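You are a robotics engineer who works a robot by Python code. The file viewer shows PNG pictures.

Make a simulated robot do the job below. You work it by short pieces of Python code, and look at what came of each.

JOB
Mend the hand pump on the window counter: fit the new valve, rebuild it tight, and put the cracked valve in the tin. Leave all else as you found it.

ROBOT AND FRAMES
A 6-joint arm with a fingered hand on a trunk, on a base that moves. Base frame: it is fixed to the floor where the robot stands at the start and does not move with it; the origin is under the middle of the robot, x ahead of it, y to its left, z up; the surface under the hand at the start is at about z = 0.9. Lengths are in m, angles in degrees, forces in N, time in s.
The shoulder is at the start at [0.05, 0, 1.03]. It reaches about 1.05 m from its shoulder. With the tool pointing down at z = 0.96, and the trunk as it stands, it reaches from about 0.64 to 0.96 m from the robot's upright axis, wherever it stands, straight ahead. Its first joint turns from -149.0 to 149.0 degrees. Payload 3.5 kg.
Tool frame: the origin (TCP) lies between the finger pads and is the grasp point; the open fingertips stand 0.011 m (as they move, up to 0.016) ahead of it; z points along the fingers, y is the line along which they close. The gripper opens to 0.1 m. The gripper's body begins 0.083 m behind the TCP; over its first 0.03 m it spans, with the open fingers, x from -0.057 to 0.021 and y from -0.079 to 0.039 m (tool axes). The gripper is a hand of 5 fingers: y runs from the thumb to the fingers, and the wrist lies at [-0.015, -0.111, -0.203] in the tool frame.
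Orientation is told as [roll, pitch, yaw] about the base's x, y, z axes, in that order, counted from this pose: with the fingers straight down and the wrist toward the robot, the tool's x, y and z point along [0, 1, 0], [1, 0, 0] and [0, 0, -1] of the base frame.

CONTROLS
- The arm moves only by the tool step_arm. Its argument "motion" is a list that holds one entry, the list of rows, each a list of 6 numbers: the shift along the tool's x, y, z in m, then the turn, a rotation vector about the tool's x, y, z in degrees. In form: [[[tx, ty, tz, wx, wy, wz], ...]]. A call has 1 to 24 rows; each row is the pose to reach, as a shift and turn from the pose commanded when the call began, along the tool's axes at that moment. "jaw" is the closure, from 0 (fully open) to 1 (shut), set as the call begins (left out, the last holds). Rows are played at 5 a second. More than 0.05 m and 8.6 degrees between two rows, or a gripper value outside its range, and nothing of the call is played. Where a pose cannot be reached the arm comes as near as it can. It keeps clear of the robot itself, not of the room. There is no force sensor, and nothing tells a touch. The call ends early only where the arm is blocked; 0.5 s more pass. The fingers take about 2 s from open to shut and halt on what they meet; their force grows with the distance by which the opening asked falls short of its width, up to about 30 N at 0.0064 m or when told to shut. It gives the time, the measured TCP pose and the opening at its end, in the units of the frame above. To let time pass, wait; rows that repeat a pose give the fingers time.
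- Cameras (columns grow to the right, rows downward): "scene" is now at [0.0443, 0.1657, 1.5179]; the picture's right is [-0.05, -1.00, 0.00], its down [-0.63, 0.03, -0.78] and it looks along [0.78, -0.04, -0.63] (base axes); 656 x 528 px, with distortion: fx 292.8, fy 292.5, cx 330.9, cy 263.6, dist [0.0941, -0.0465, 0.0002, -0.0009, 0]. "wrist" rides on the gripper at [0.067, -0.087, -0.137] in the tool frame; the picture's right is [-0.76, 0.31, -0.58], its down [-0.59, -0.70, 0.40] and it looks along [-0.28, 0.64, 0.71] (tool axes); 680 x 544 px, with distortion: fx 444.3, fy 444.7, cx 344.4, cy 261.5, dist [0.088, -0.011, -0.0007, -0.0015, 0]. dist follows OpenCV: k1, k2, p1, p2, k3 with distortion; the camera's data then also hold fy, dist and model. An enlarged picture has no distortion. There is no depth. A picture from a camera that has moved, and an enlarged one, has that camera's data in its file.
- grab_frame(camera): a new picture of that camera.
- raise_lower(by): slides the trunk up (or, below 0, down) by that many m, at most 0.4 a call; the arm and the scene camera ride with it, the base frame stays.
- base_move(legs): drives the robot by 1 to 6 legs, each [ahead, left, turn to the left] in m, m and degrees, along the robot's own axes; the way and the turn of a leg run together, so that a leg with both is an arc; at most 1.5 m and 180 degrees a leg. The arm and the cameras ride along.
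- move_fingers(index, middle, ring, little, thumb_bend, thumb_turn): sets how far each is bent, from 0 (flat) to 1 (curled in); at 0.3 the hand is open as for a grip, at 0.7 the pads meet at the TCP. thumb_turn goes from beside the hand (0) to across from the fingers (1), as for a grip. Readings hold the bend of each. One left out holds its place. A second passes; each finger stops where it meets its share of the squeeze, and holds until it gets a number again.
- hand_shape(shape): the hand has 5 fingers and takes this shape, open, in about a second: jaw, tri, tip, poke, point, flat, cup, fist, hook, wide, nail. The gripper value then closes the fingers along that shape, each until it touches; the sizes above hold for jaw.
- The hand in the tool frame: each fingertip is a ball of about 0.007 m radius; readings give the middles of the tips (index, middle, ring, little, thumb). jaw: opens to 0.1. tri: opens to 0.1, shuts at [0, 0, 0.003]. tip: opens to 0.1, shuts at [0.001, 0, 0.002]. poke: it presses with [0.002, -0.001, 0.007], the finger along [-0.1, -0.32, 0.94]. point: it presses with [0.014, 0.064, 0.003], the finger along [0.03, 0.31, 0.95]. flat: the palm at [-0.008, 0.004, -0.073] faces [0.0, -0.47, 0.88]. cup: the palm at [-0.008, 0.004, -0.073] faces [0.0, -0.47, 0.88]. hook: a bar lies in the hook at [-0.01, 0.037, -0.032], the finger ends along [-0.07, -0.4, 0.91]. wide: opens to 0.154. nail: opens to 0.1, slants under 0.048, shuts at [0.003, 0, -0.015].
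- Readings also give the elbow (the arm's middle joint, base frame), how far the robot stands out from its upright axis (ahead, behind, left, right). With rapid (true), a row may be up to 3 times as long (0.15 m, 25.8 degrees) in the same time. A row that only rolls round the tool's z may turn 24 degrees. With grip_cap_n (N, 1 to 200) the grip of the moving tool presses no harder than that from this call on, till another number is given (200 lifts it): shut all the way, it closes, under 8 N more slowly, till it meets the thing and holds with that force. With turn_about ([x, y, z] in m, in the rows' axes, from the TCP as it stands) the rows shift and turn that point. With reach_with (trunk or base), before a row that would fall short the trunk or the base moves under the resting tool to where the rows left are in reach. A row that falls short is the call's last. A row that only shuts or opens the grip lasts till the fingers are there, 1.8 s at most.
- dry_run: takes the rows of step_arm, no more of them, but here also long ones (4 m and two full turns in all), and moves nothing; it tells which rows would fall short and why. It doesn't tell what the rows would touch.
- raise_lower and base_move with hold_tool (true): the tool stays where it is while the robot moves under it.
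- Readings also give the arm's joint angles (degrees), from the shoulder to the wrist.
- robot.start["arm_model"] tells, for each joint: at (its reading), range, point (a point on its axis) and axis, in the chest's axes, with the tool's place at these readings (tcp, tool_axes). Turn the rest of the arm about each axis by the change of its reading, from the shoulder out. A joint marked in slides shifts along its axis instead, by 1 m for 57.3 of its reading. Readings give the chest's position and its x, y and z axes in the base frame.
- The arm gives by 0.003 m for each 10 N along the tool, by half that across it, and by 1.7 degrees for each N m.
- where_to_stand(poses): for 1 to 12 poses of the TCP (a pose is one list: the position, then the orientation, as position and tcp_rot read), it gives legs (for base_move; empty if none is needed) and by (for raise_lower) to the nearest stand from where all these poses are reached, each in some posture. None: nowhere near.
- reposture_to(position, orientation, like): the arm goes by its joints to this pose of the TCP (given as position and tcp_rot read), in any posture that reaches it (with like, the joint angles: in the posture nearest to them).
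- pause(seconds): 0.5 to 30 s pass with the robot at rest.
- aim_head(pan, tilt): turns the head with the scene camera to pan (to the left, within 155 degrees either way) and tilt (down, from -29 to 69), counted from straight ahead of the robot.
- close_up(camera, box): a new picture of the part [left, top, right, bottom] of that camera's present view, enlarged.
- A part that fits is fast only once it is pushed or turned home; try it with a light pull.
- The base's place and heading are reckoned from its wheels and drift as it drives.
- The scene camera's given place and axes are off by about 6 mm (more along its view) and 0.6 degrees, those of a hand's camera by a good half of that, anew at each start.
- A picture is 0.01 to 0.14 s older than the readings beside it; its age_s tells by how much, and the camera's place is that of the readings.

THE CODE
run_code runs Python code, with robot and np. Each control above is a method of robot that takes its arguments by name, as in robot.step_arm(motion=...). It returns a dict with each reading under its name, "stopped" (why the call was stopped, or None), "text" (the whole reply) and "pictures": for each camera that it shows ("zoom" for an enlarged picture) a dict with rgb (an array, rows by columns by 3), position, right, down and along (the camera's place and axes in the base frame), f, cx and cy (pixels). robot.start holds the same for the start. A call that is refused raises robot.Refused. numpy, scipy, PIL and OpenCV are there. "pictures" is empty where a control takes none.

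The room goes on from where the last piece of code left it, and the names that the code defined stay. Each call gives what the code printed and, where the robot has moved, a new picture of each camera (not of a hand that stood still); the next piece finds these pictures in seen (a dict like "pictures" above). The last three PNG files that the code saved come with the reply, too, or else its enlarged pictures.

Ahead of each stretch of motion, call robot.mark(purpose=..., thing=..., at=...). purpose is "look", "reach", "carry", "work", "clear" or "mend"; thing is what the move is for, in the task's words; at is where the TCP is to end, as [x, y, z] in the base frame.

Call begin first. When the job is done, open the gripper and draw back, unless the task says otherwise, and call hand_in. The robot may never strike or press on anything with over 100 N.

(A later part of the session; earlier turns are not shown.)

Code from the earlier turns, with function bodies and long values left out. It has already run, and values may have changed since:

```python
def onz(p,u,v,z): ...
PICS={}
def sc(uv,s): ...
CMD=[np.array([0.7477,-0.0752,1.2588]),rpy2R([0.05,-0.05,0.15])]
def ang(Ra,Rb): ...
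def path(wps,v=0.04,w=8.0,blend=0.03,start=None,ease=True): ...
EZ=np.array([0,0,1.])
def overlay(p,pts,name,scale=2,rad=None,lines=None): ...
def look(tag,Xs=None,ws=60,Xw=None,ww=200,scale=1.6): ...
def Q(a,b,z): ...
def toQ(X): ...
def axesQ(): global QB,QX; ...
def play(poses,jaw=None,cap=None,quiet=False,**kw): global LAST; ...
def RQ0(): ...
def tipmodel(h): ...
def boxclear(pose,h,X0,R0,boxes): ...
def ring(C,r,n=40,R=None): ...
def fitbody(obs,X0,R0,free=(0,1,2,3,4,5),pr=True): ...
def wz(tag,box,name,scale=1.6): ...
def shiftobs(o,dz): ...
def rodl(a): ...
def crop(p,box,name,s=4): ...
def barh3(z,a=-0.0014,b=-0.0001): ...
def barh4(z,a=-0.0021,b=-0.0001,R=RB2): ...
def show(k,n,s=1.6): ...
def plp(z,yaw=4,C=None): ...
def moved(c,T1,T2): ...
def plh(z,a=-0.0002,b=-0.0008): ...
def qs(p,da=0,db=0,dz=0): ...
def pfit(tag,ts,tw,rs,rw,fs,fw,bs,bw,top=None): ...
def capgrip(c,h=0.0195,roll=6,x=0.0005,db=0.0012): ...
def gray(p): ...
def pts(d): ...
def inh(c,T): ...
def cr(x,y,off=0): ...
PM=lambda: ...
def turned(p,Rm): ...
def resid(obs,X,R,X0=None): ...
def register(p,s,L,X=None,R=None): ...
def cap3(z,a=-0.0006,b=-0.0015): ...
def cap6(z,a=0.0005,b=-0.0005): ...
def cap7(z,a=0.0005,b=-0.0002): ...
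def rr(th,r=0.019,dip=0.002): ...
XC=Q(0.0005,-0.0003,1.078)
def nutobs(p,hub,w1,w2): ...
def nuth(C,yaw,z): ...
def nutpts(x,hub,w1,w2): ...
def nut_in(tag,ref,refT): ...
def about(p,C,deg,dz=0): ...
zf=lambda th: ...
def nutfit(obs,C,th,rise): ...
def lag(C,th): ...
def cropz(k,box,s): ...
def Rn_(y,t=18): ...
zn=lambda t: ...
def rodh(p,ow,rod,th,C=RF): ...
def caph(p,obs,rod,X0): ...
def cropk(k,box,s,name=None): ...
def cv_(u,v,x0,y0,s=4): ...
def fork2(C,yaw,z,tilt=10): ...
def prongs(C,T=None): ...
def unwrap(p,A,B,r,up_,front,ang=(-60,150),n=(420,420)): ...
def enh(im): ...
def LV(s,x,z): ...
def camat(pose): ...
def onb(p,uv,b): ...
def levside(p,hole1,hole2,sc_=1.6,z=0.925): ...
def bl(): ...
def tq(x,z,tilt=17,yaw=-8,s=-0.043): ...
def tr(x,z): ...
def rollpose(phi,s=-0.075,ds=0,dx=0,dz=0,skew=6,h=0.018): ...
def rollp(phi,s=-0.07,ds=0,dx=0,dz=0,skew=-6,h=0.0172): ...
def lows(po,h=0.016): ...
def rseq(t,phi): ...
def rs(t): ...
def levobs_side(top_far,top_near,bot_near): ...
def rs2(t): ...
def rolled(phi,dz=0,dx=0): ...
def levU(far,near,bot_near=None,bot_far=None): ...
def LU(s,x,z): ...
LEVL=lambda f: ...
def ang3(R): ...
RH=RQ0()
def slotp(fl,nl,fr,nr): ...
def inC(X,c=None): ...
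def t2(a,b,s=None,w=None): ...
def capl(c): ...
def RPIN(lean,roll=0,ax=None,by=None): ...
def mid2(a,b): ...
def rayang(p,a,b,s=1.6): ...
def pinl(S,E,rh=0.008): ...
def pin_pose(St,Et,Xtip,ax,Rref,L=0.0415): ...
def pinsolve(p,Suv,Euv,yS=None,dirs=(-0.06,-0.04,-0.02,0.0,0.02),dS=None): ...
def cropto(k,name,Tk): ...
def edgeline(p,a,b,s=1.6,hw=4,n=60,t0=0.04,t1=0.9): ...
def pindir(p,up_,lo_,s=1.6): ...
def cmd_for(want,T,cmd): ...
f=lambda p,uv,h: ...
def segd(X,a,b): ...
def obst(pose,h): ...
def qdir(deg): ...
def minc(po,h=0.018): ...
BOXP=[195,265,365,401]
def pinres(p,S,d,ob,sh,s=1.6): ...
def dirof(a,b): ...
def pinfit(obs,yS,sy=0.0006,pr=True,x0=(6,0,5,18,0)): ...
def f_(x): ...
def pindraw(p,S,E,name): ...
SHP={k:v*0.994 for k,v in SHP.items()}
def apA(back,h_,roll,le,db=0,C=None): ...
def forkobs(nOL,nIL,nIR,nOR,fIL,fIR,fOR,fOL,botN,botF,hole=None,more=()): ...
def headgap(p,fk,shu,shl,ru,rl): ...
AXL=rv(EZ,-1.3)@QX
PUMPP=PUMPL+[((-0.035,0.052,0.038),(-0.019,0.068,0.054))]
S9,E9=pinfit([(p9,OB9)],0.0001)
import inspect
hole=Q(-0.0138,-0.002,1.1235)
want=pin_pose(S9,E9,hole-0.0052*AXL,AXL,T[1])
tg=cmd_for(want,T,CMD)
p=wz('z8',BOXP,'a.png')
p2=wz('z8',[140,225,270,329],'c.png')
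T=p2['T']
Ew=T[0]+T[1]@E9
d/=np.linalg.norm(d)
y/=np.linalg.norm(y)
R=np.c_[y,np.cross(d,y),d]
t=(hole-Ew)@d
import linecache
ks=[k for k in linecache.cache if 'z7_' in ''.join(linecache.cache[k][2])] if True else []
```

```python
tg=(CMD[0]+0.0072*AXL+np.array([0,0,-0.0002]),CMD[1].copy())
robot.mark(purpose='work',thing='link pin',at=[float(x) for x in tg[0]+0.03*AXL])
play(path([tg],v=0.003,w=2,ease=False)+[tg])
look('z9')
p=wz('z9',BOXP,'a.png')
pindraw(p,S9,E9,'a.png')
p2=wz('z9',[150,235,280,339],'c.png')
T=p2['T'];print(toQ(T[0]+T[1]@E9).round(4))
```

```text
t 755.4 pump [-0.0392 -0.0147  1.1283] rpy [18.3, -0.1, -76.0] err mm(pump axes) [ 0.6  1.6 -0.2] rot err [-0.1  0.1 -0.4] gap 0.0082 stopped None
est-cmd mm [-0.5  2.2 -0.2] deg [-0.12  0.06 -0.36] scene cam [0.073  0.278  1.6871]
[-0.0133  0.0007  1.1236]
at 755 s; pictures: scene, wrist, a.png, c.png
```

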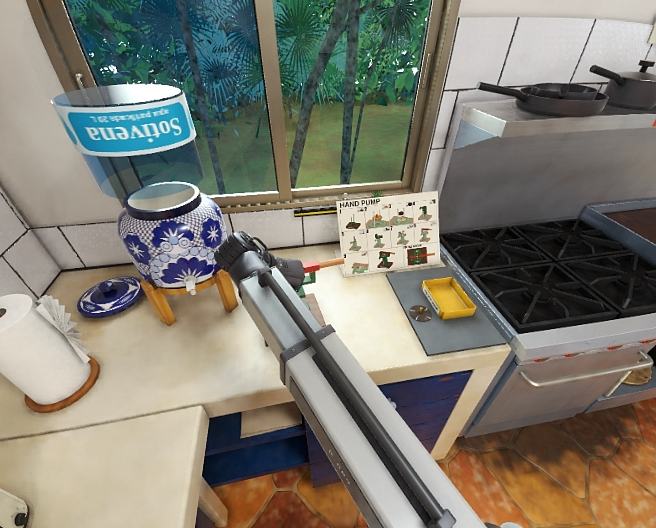

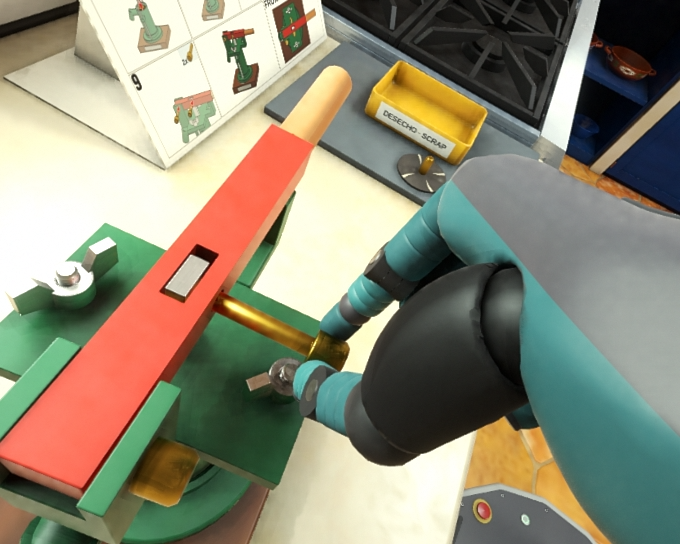

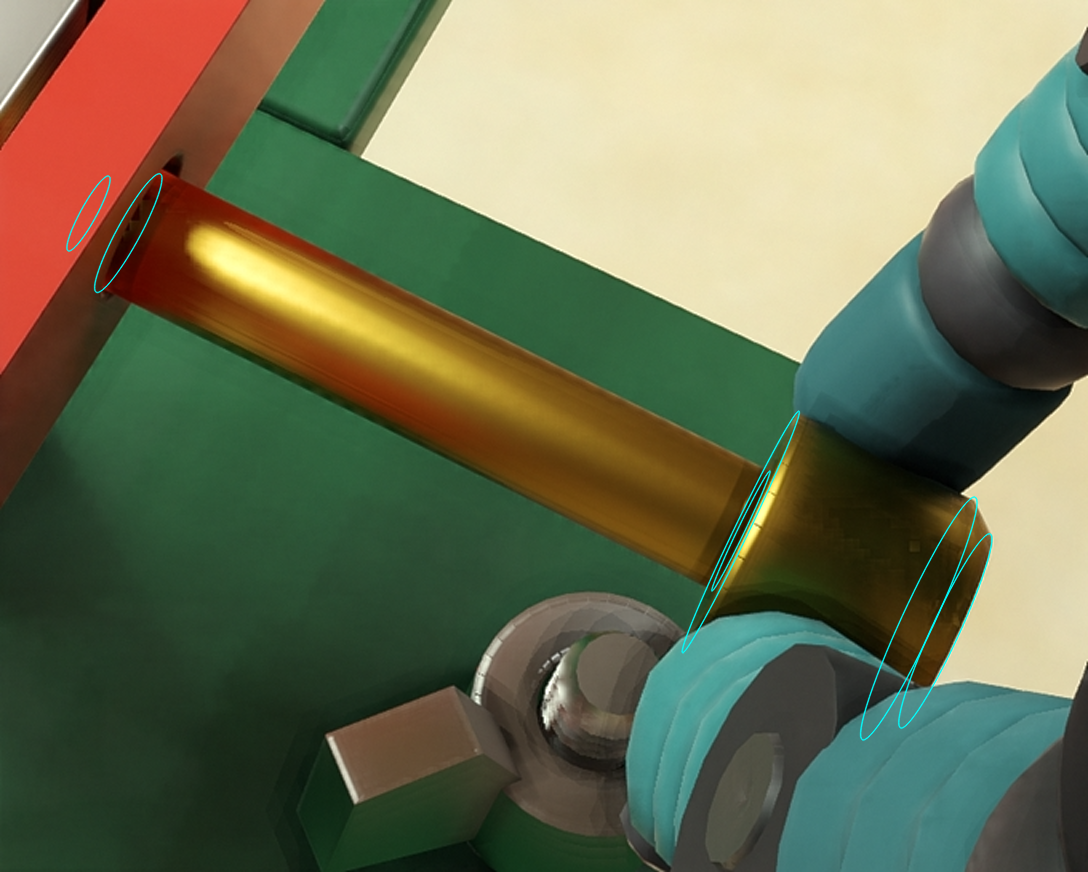

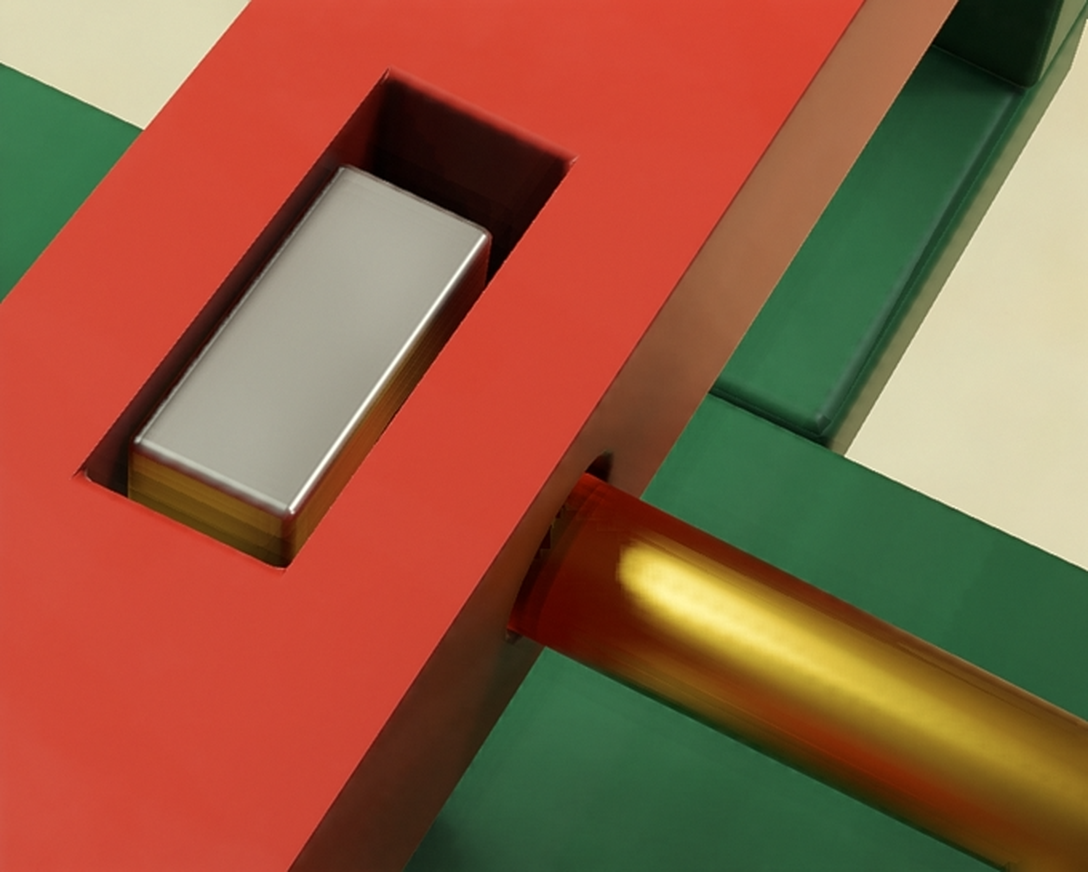

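```python
p2=PICS['z9_wzc']
ow=[('p',(-0.012,0,0.011),(559,548))]+slotp((80,472),(282,570),(388,69),(578,158))+levU([(239,0),(0,301)],[(866,0),(287,871)],[(958,0),(404,871)])
cL9=fitbody([(p2,1.6,ow)],Q(-0.002,-0.001,1.113),RH,(0,1,3,5))[:2]
top=[(133,441),(291,519),(491,234),(343,164)]
for dz in (0.019,0.020,0.021,0.022,0.023,0.024):
    L=np.array([cL9[1].T@(onz(p2,*sc(uv,1.6),cL9[0][2]+dz)-cL9[0]) for uv in top])
    print(dz,L.mean(0).round(4),'size',np.linalg.norm(L[0]-L[1]).round(4),np.linalg.norm(L[1]-L[2]).round(4),np.linalg.norm(L[0]-L[3]).round(4))
```

```text
Q [-0.002  -0.0001  1.113 ] P [ 0.0202 -0.0082  1.113 ] rot about a,b,z (Q) [-0.33  0.09 -1.08] res mm max/rms 0.25 0.11
0.019 [ 0.0008 -0.      0.019 ] size 0.0076 0.0176 0.0174
0.02 [0.0005 0.0005 0.02  ] size 0.0075 0.0174 0.0173
0.021 [0.0002 0.0011 0.021 ] size 0.0075 0.0173 0.0171
0.022 [-0.0001  0.0017  0.022 ] size 0.0074 0.0172 0.017
0.023 [-0.0003  0.0023  0.023 ] size 0.0074 0.0171 0.0169
0.024 [-0.0006  0.0029  0.024 ] size 0.0073 0.017 0.0168
at 755 s; pictures: none, as the robot has not moved
```

```python
tg=(CMD[0]+0.0085*AXL-0.0005*QB+np.array([0,0,0.0002]),CMD[1].copy())
play(path([tg],v=0.003,w=2,ease=False)+[tg])
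look('za')
p=wz('za',BOXP,'a.png')
pindraw(p,S9,E9,'a.png')
p2=wz('za',[165,245,295,349],'c.png')
T=p2['T'];print(toQ(T[0]+T[1]@E9).round(4))
```

```text
t 756.6 pump [-0.0299 -0.0158  1.1281] rpy [18.3, 0.0, -75.5] err mm(pump axes) [ 1.3  0.  -0.6] rot err [-0.   0.1  0.1] gap 0.0082 stopped None
est-cmd mm [-0.4  0.4 -0.3] deg [-0.06  0.07  0.14] scene cam [0.073  0.278  1.6871]
[-0.0049 -0.0014  1.1237]
at 757 s; pictures: scene, wrist, a.png, c.png
```

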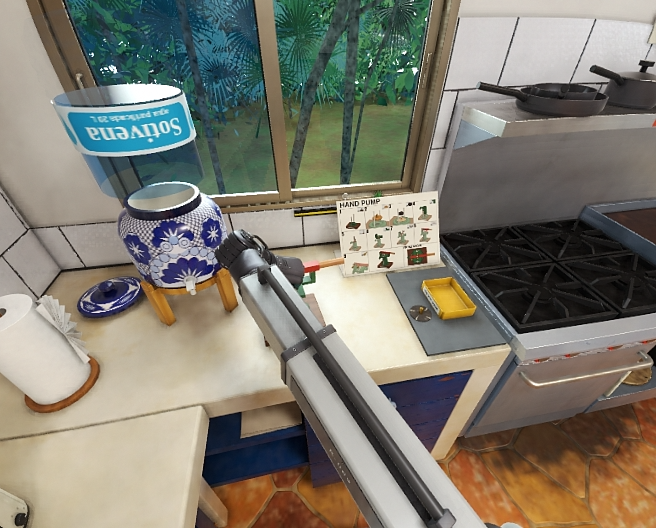

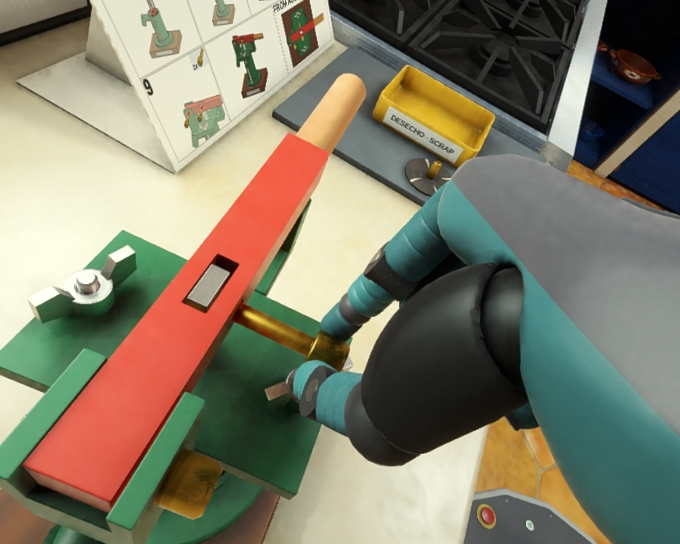

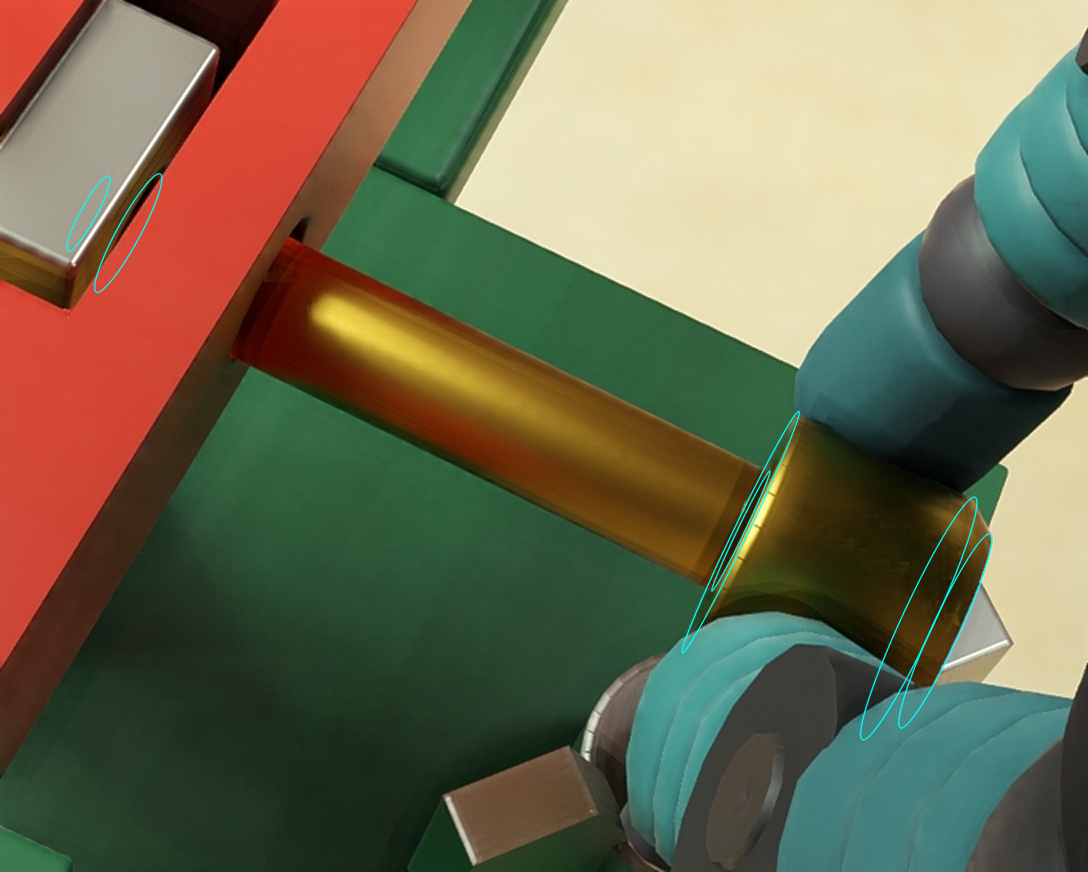

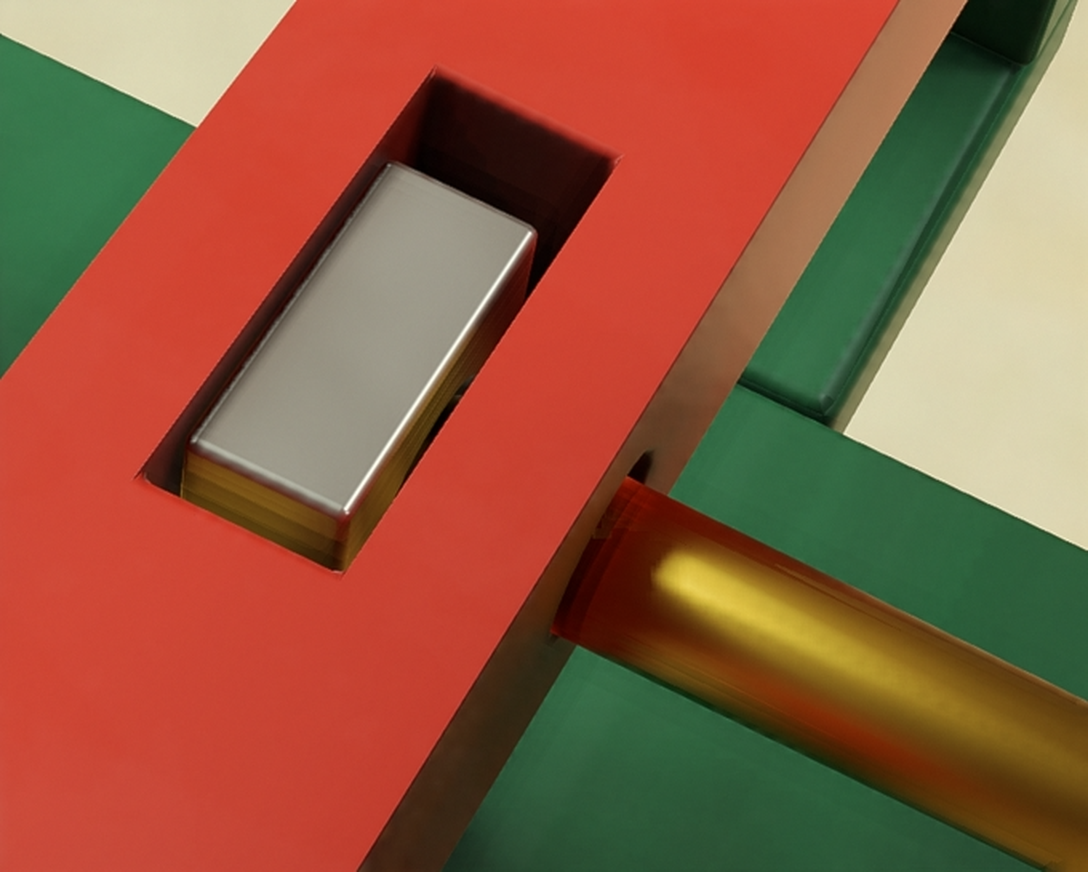

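```python
tg=(CMD[0]+0.0095*AXL-0.0005*QB,CMD[1].copy())
play(path([tg],v=0.0035,w=2,ease=False)+[tg])
look('zb')
p=wz('zb',BOXP,'a.png')
pindraw(p,S9,E9,'a.png')
T=p['T'];print(toQ(T[0]+T[1]@E9).round(4),toQ(T[0]+T[1]@S9).round(4))
```

```text
t 757.7 pump [-0.022  -0.0137  1.1271] rpy [18.3, 0.0, -75.5] err mm(pump axes) [-0.3  1.5 -1.6] rot err [-0.   0.1  0.1] gap 0.0082 stopped None
est-cmd mm [-0.9  1.5 -1.1] deg [-0.06  0.08  0.15] scene cam [0.073  0.278  1.6871]
[ 0.0043 -0.0009  1.1229] [-0.0371 -0.0001  1.1228]
at 758 s; pictures: scene, wrist, a.png
```

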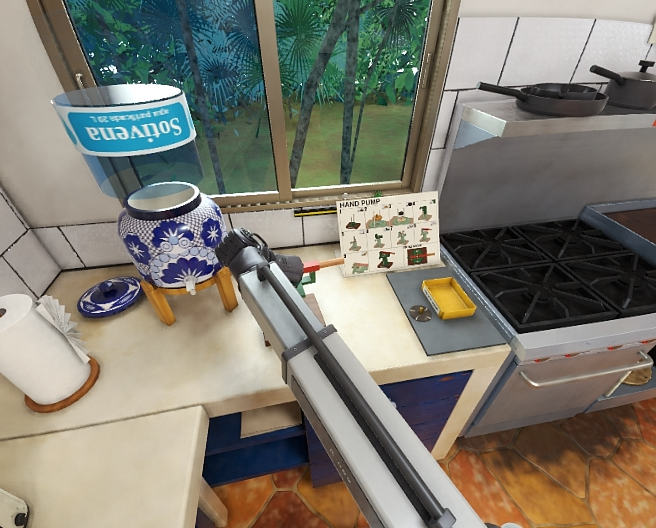

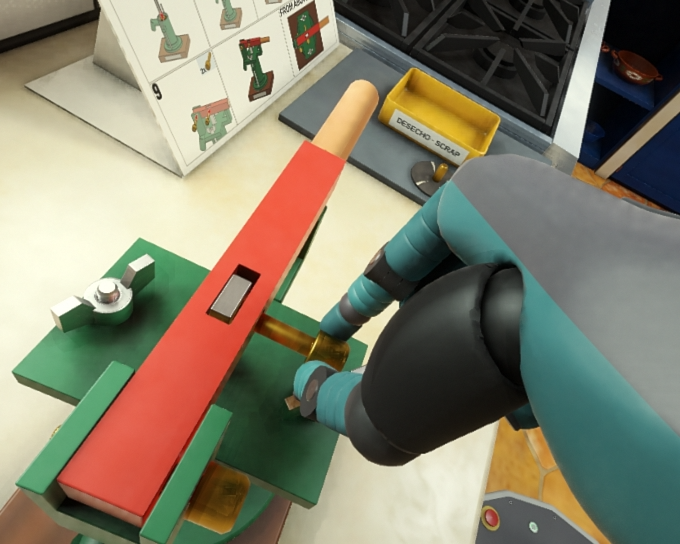

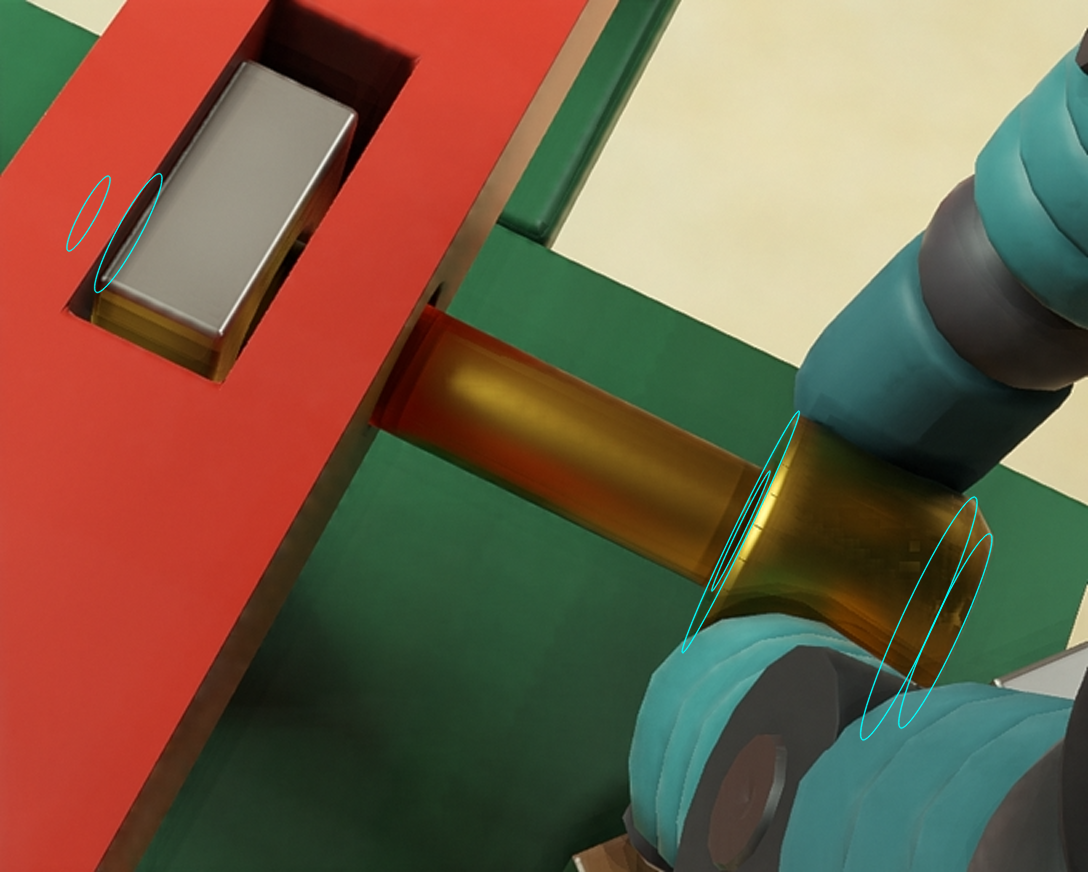

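```python
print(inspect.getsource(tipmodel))
print(PUMPP, XC, toQ(XC))
for dd in (0,0.015,0.017,0.019,0.021):
    ps=(CMD[0]+dd*AXL,CMD[1])
    print(dd,[boxclear(ps,h,XC,RH,PUMPP) for h in (0.008,0.014,0.017,0.02)])
ks=[k for k in linecache.cache if k.startswith('code') and 'AXL' in ''.join(linecache.cache[k][2]) or k.startswith('code') and 'headgap(' in ''.join(linecache.cache[k][2])]
print(ks)
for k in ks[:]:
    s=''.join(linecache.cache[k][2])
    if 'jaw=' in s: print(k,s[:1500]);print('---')
```

```text
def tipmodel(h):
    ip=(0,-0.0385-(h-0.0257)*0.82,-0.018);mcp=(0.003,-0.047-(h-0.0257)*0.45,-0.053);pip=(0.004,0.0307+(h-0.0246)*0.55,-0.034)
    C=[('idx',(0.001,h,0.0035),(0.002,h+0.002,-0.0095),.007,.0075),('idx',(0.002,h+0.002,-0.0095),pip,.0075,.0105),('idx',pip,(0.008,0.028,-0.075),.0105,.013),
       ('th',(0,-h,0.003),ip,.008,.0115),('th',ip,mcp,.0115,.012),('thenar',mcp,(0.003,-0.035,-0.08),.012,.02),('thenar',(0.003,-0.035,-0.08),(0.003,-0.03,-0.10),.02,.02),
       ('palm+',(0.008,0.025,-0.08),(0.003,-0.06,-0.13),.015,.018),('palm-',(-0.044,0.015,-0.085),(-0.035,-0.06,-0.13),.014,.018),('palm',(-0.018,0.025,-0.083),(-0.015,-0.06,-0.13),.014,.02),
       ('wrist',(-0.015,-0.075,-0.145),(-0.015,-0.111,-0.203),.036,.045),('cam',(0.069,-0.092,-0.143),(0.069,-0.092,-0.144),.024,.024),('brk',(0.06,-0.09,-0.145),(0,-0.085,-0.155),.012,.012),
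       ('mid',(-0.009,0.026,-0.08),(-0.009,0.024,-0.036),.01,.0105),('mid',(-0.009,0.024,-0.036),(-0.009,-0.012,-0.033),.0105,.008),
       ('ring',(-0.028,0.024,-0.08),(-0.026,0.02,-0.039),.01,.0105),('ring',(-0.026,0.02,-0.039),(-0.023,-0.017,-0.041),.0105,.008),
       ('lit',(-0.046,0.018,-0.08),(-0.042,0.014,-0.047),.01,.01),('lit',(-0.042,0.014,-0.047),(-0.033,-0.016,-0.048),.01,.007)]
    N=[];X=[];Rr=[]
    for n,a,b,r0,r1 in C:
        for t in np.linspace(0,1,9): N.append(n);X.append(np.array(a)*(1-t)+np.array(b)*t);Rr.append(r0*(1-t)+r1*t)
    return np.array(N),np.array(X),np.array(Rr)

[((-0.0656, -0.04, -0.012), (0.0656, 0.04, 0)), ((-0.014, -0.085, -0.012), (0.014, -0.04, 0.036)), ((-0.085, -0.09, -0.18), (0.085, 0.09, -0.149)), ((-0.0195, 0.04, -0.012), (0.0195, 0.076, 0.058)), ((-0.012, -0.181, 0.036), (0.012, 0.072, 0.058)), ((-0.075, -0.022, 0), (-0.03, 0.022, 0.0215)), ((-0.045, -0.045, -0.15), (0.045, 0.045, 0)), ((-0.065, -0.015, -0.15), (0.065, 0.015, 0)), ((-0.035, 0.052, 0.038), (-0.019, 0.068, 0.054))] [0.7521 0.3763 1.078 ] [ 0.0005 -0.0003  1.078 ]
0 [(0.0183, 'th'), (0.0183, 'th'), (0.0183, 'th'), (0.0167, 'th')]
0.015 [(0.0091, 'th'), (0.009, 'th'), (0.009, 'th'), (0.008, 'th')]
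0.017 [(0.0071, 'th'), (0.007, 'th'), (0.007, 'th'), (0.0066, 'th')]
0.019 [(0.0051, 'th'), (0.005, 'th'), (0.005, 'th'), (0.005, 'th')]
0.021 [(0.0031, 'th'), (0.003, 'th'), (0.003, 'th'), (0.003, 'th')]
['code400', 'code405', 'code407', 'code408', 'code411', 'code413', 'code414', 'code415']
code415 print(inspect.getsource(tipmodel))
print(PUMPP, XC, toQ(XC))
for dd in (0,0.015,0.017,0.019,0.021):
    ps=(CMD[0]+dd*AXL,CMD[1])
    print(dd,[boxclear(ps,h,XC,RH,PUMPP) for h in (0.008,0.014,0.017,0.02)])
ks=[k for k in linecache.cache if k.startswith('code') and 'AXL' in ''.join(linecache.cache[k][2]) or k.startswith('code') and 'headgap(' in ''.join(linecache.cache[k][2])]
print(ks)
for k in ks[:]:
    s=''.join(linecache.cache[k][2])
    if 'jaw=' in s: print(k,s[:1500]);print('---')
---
at 758 s; pictures: none, as the robot has not moved
```

```python
p0=(CMD[0].copy(),CMD[1].copy())
sh=-0.0004*QB+0.0003*EZ
r=play([(p0[0]+x*AXL+sh,p0[1]) for x in (0.003,0.007,0.011,0.0145,0.017)]);print(r['fingertips'])
T=look('zc')
p=wz('zc',BOXP,'a.png')
pindraw(p,S9,E9,'a.png')
T=p['T'];print(toQ(T[0]+T[1]@E9).round(4),toQ(T[0]+T[1]@S9).round(4))
```

```text
t 759.2 pump [-0.0043 -0.0134  1.1285] rpy [18.3, 0.0, -75.5] err mm(pump axes) [ 0.5  0.2 -0.5] rot err [-0.   0.1  0.1] gap 0.0082 stopped None
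[[0.0011, 0.0108, 0.0031], [-0.008, -0.0156, -0.0485], [-0.0231, -0.0191, -0.055], [-0.0313, -0.0164, -0.0626], [-0.0003, -0.0134, 0.0036]]
est-cmd mm [-0.6  0.5 -0.9] deg [-0.07  0.08  0.15] scene cam [0.0731 0.278  1.6871]
[ 0.0214 -0.0027  1.1234] [-0.0201 -0.0019  1.1233]
at 759 s; pictures: scene, wrist, a.png
```

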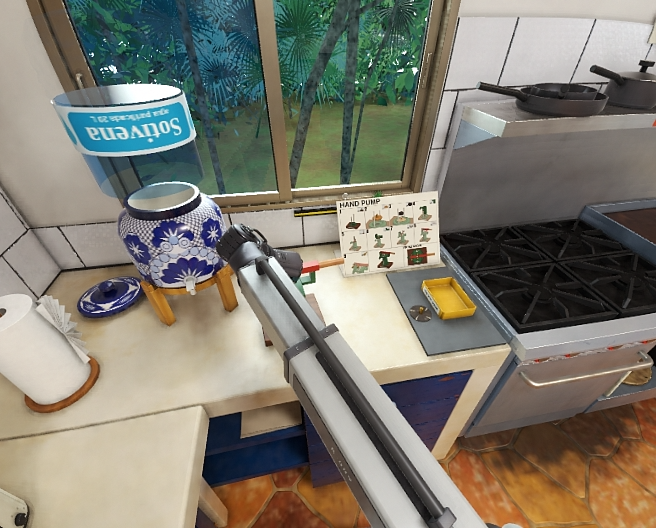

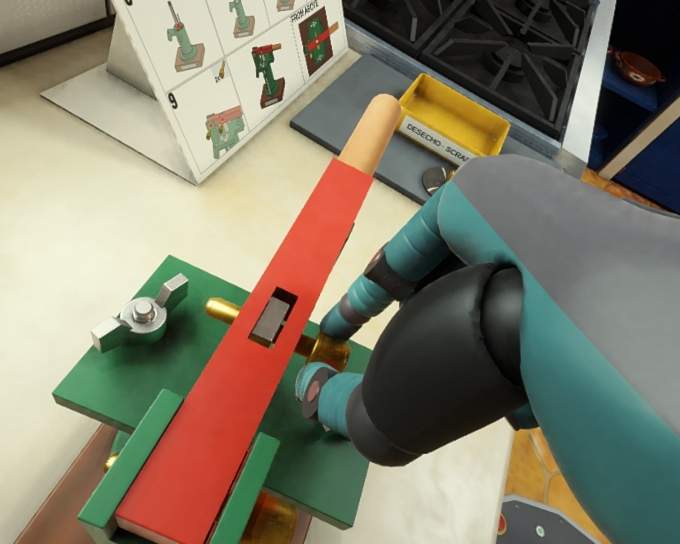

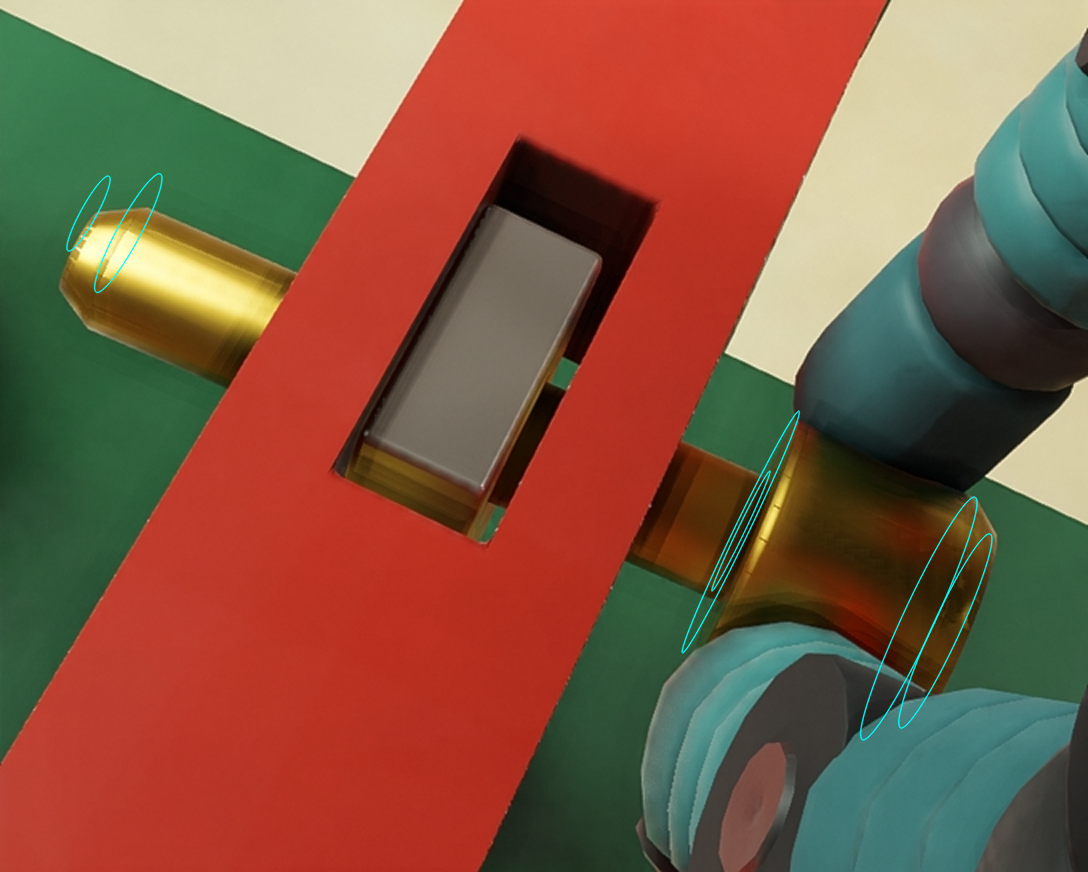

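```python
p0=(CMD[0].copy(),CMD[1].copy())
r=play([p0]*3+[(p0[0]-x*AXL,p0[1]) for x in (0.004,0.011,0.018,0.021)],jaw=0.74,quiet=True);print(r['fingertips'])
pb=(p0[0]-0.021*AXL-0.0013*EZ,p0[1])
r=play([pb]*4,jaw=1.0,cap=5);print(r['fingertips'])
T=look('zd');q=wz('zd',[165,245,375,413],'a.png')
```

```text
[[-0.0001, 0.019, 0.0042], [-0.0073, -0.0122, -0.0326], [-0.0227, -0.0173, -0.0409], [-0.0335, -0.0159, -0.0474], [0.0003, -0.0215, 0.0031]]
t 763.5 pump [-0.0247 -0.0147  1.1282] rpy [18.3, 0.0, -75.5] err mm(pump axes) [1.  1.3 0.5] rot err [-0.   0.1  0.1] gap 0.0058 stopped None
[[0.0006, 0.0143, 0.0037], [-0.0083, -0.0117, -0.0323], [-0.0227, -0.0173, -0.0409], [-0.0335, -0.0159, -0.0474], [0.001, -0.0087, 0.0038]]
est-cmd mm [-0.1  1.8  0.1] deg [-0.04  0.04  0.15] scene cam [0.0729 0.278  1.6871]
at 763 s; pictures: scene, wrist, a.png
```

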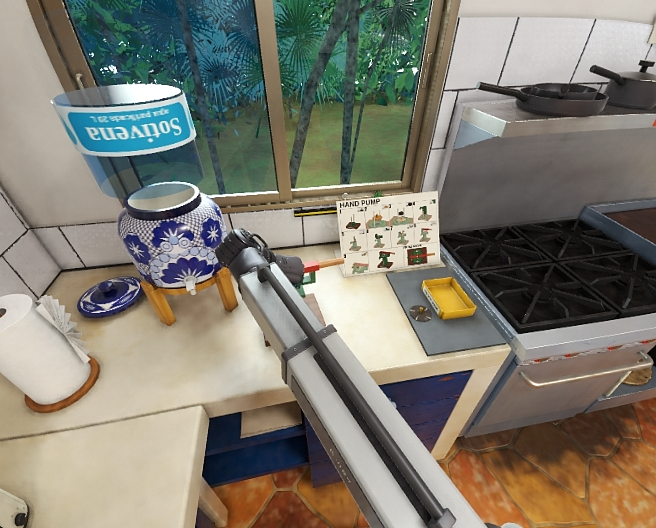

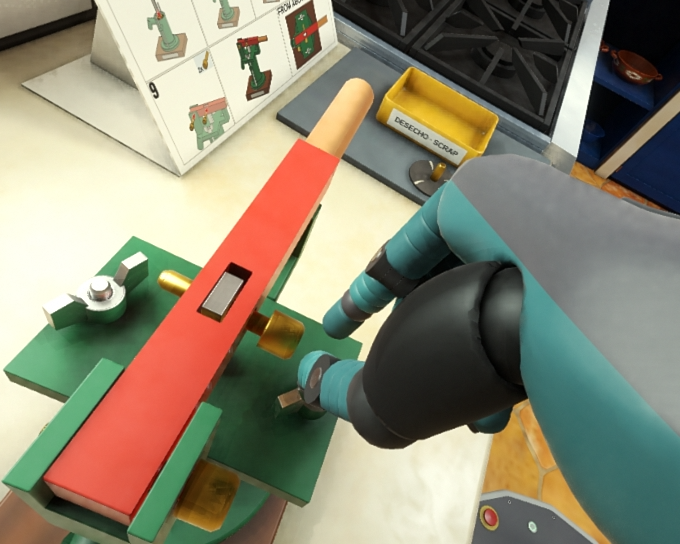

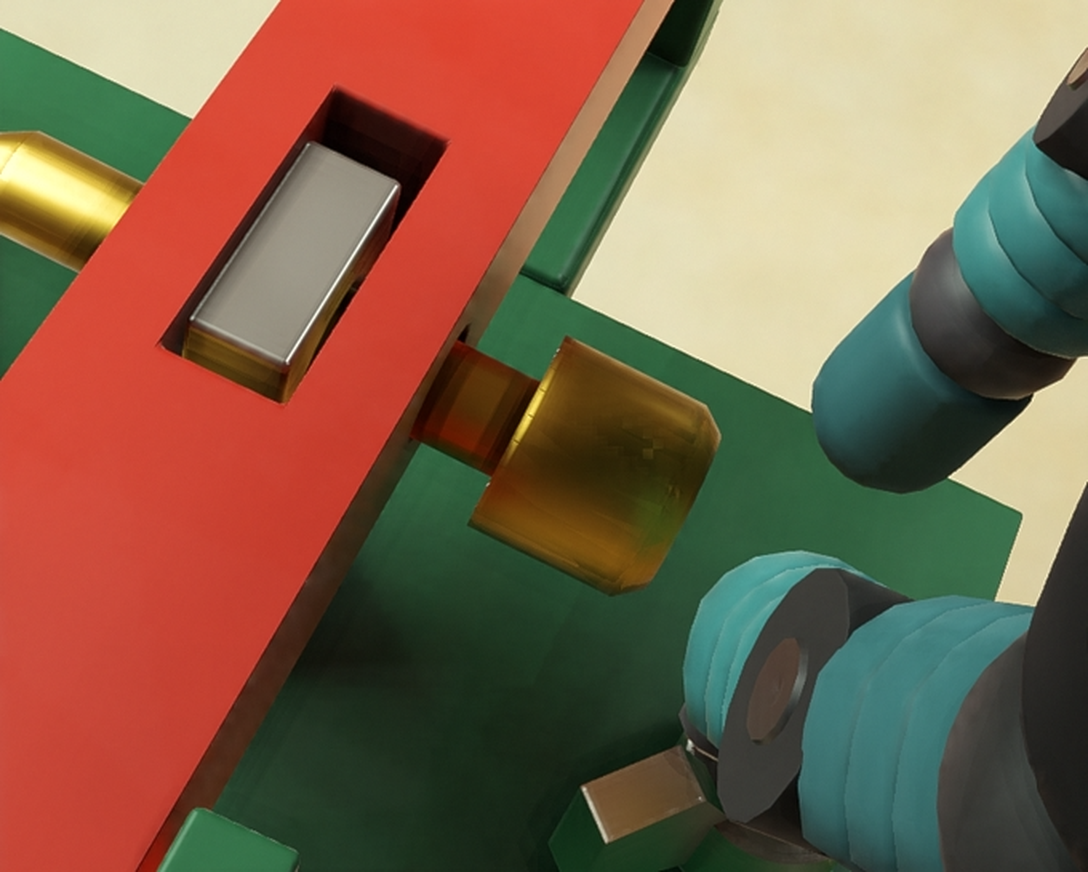

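```python
pb=(CMD[0].copy(),CMD[1].copy())
r=play([(pb[0]+x*AXL-0.0003*QB,pb[1]) for x in (0.001,0.003,0.006,0.009,0.011,0.0125,0.0135)]);print(r['fingertips'])
T=look('ze');q=wz('ze',[190,255,400,423],'a.png')
```

```text
t 765.4 pump [-0.0124 -0.0145  1.1272] rpy [18.3, 0.0, -75.5] err mm(pump axes) [-0.2  0.3 -0.5] rot err [-0.   0.1  0.1] gap 0.0122 stopped None
[[0.0013, 0.0158, 0.0027], [-0.0083, -0.0117, -0.0323], [-0.0227, -0.0173, -0.0409], [-0.0335, -0.0159, -0.0474], [0.0002, -0.0094, 0.0041]]
est-cmd mm [-1.2  0.7 -0.3] deg [-0.07  0.08  0.13] scene cam [0.0728 0.278  1.6872]
at 767 s; pictures: scene, wrist, a.png
```

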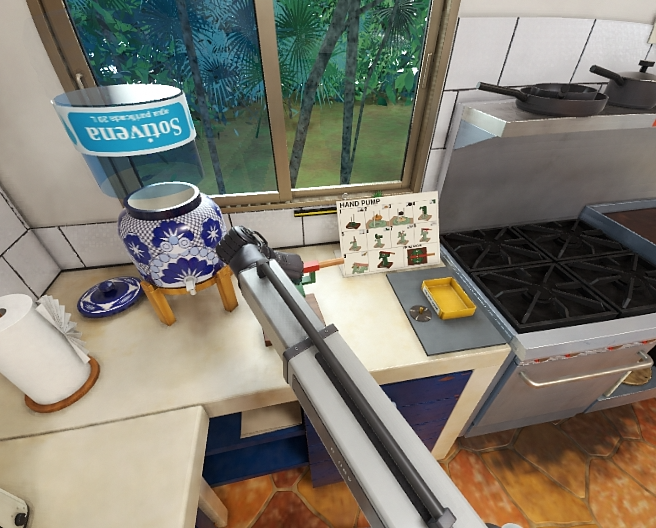

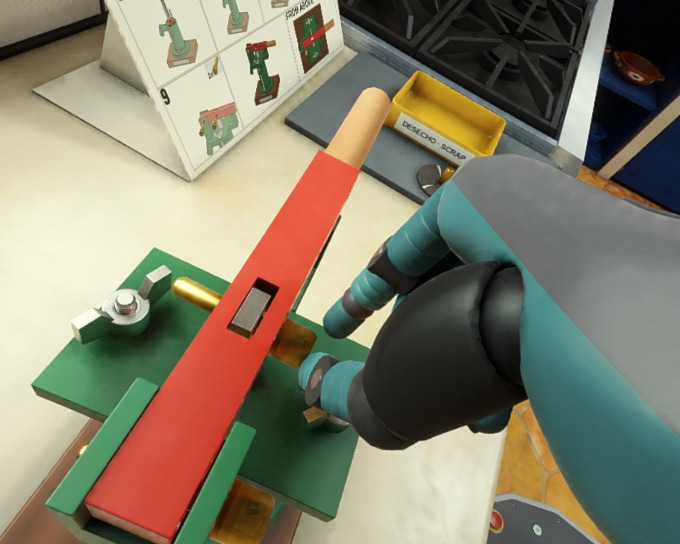

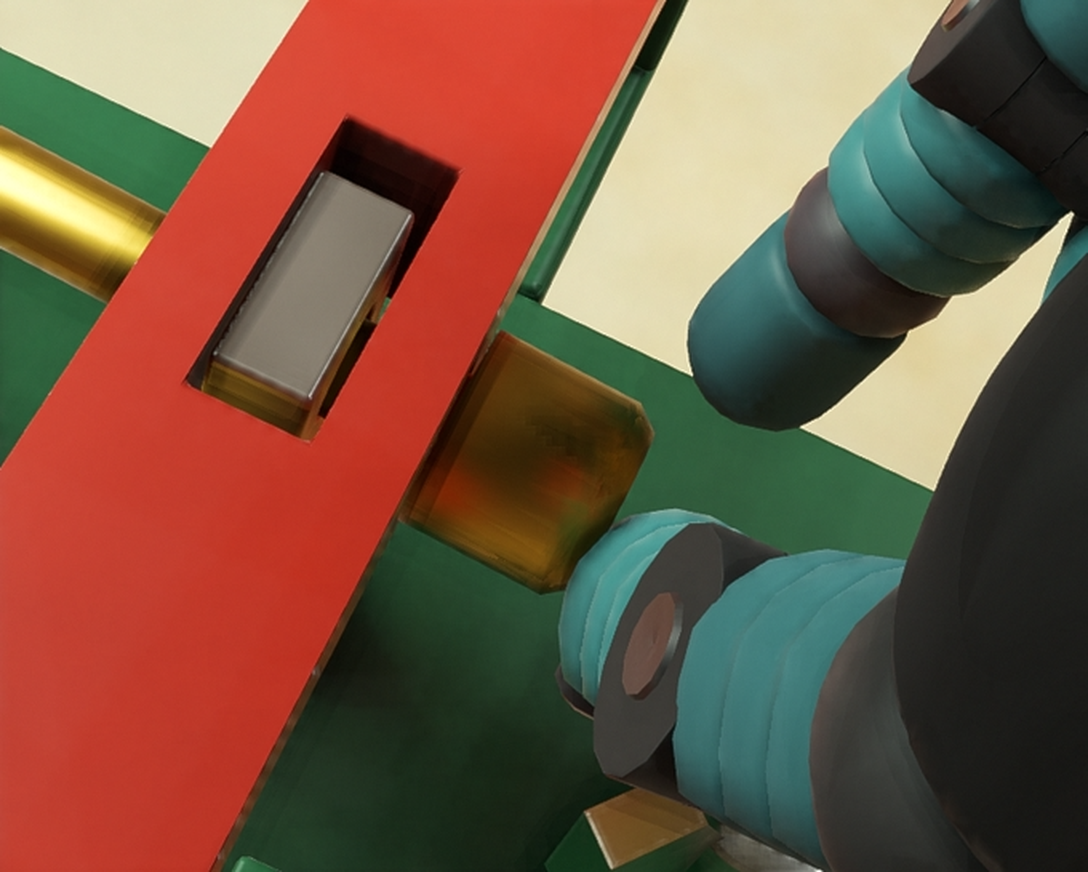

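```python
pb=(CMD[0].copy(),CMD[1].copy())
r=play([(pb[0]+x*AXL-0.0005*QB,pb[1]) for x in (0.001,0.002,0.0025)]);print(r['fingertips'])
T=look('zf');q=wz('zf',[230,290,340,378],'a.png')
q2=wz('zf',[20,230,400,534],'b.png')
```

```text
t 769.9 pump [-0.0111 -0.0138  1.1291] rpy [18.3, 0.0, -75.5] err mm(pump axes) [-1.4  1.2  1.4] rot err [-0.   0.1  0.1] gap 0.0112 stopped None
[[0.0013, 0.0158, 0.0027], [-0.0083, -0.0117, -0.0323], [-0.0227, -0.0173, -0.0409], [-0.0335, -0.0159, -0.0474], [-0.0014, -0.0086, 0.0048]]
est-cmd mm [-2.1  1.3  0.6] deg [-0.08  0.06  0.17] scene cam [0.0724 0.2778 1.6872]
at 772 s; pictures: scene, wrist, a.png, b.png
```

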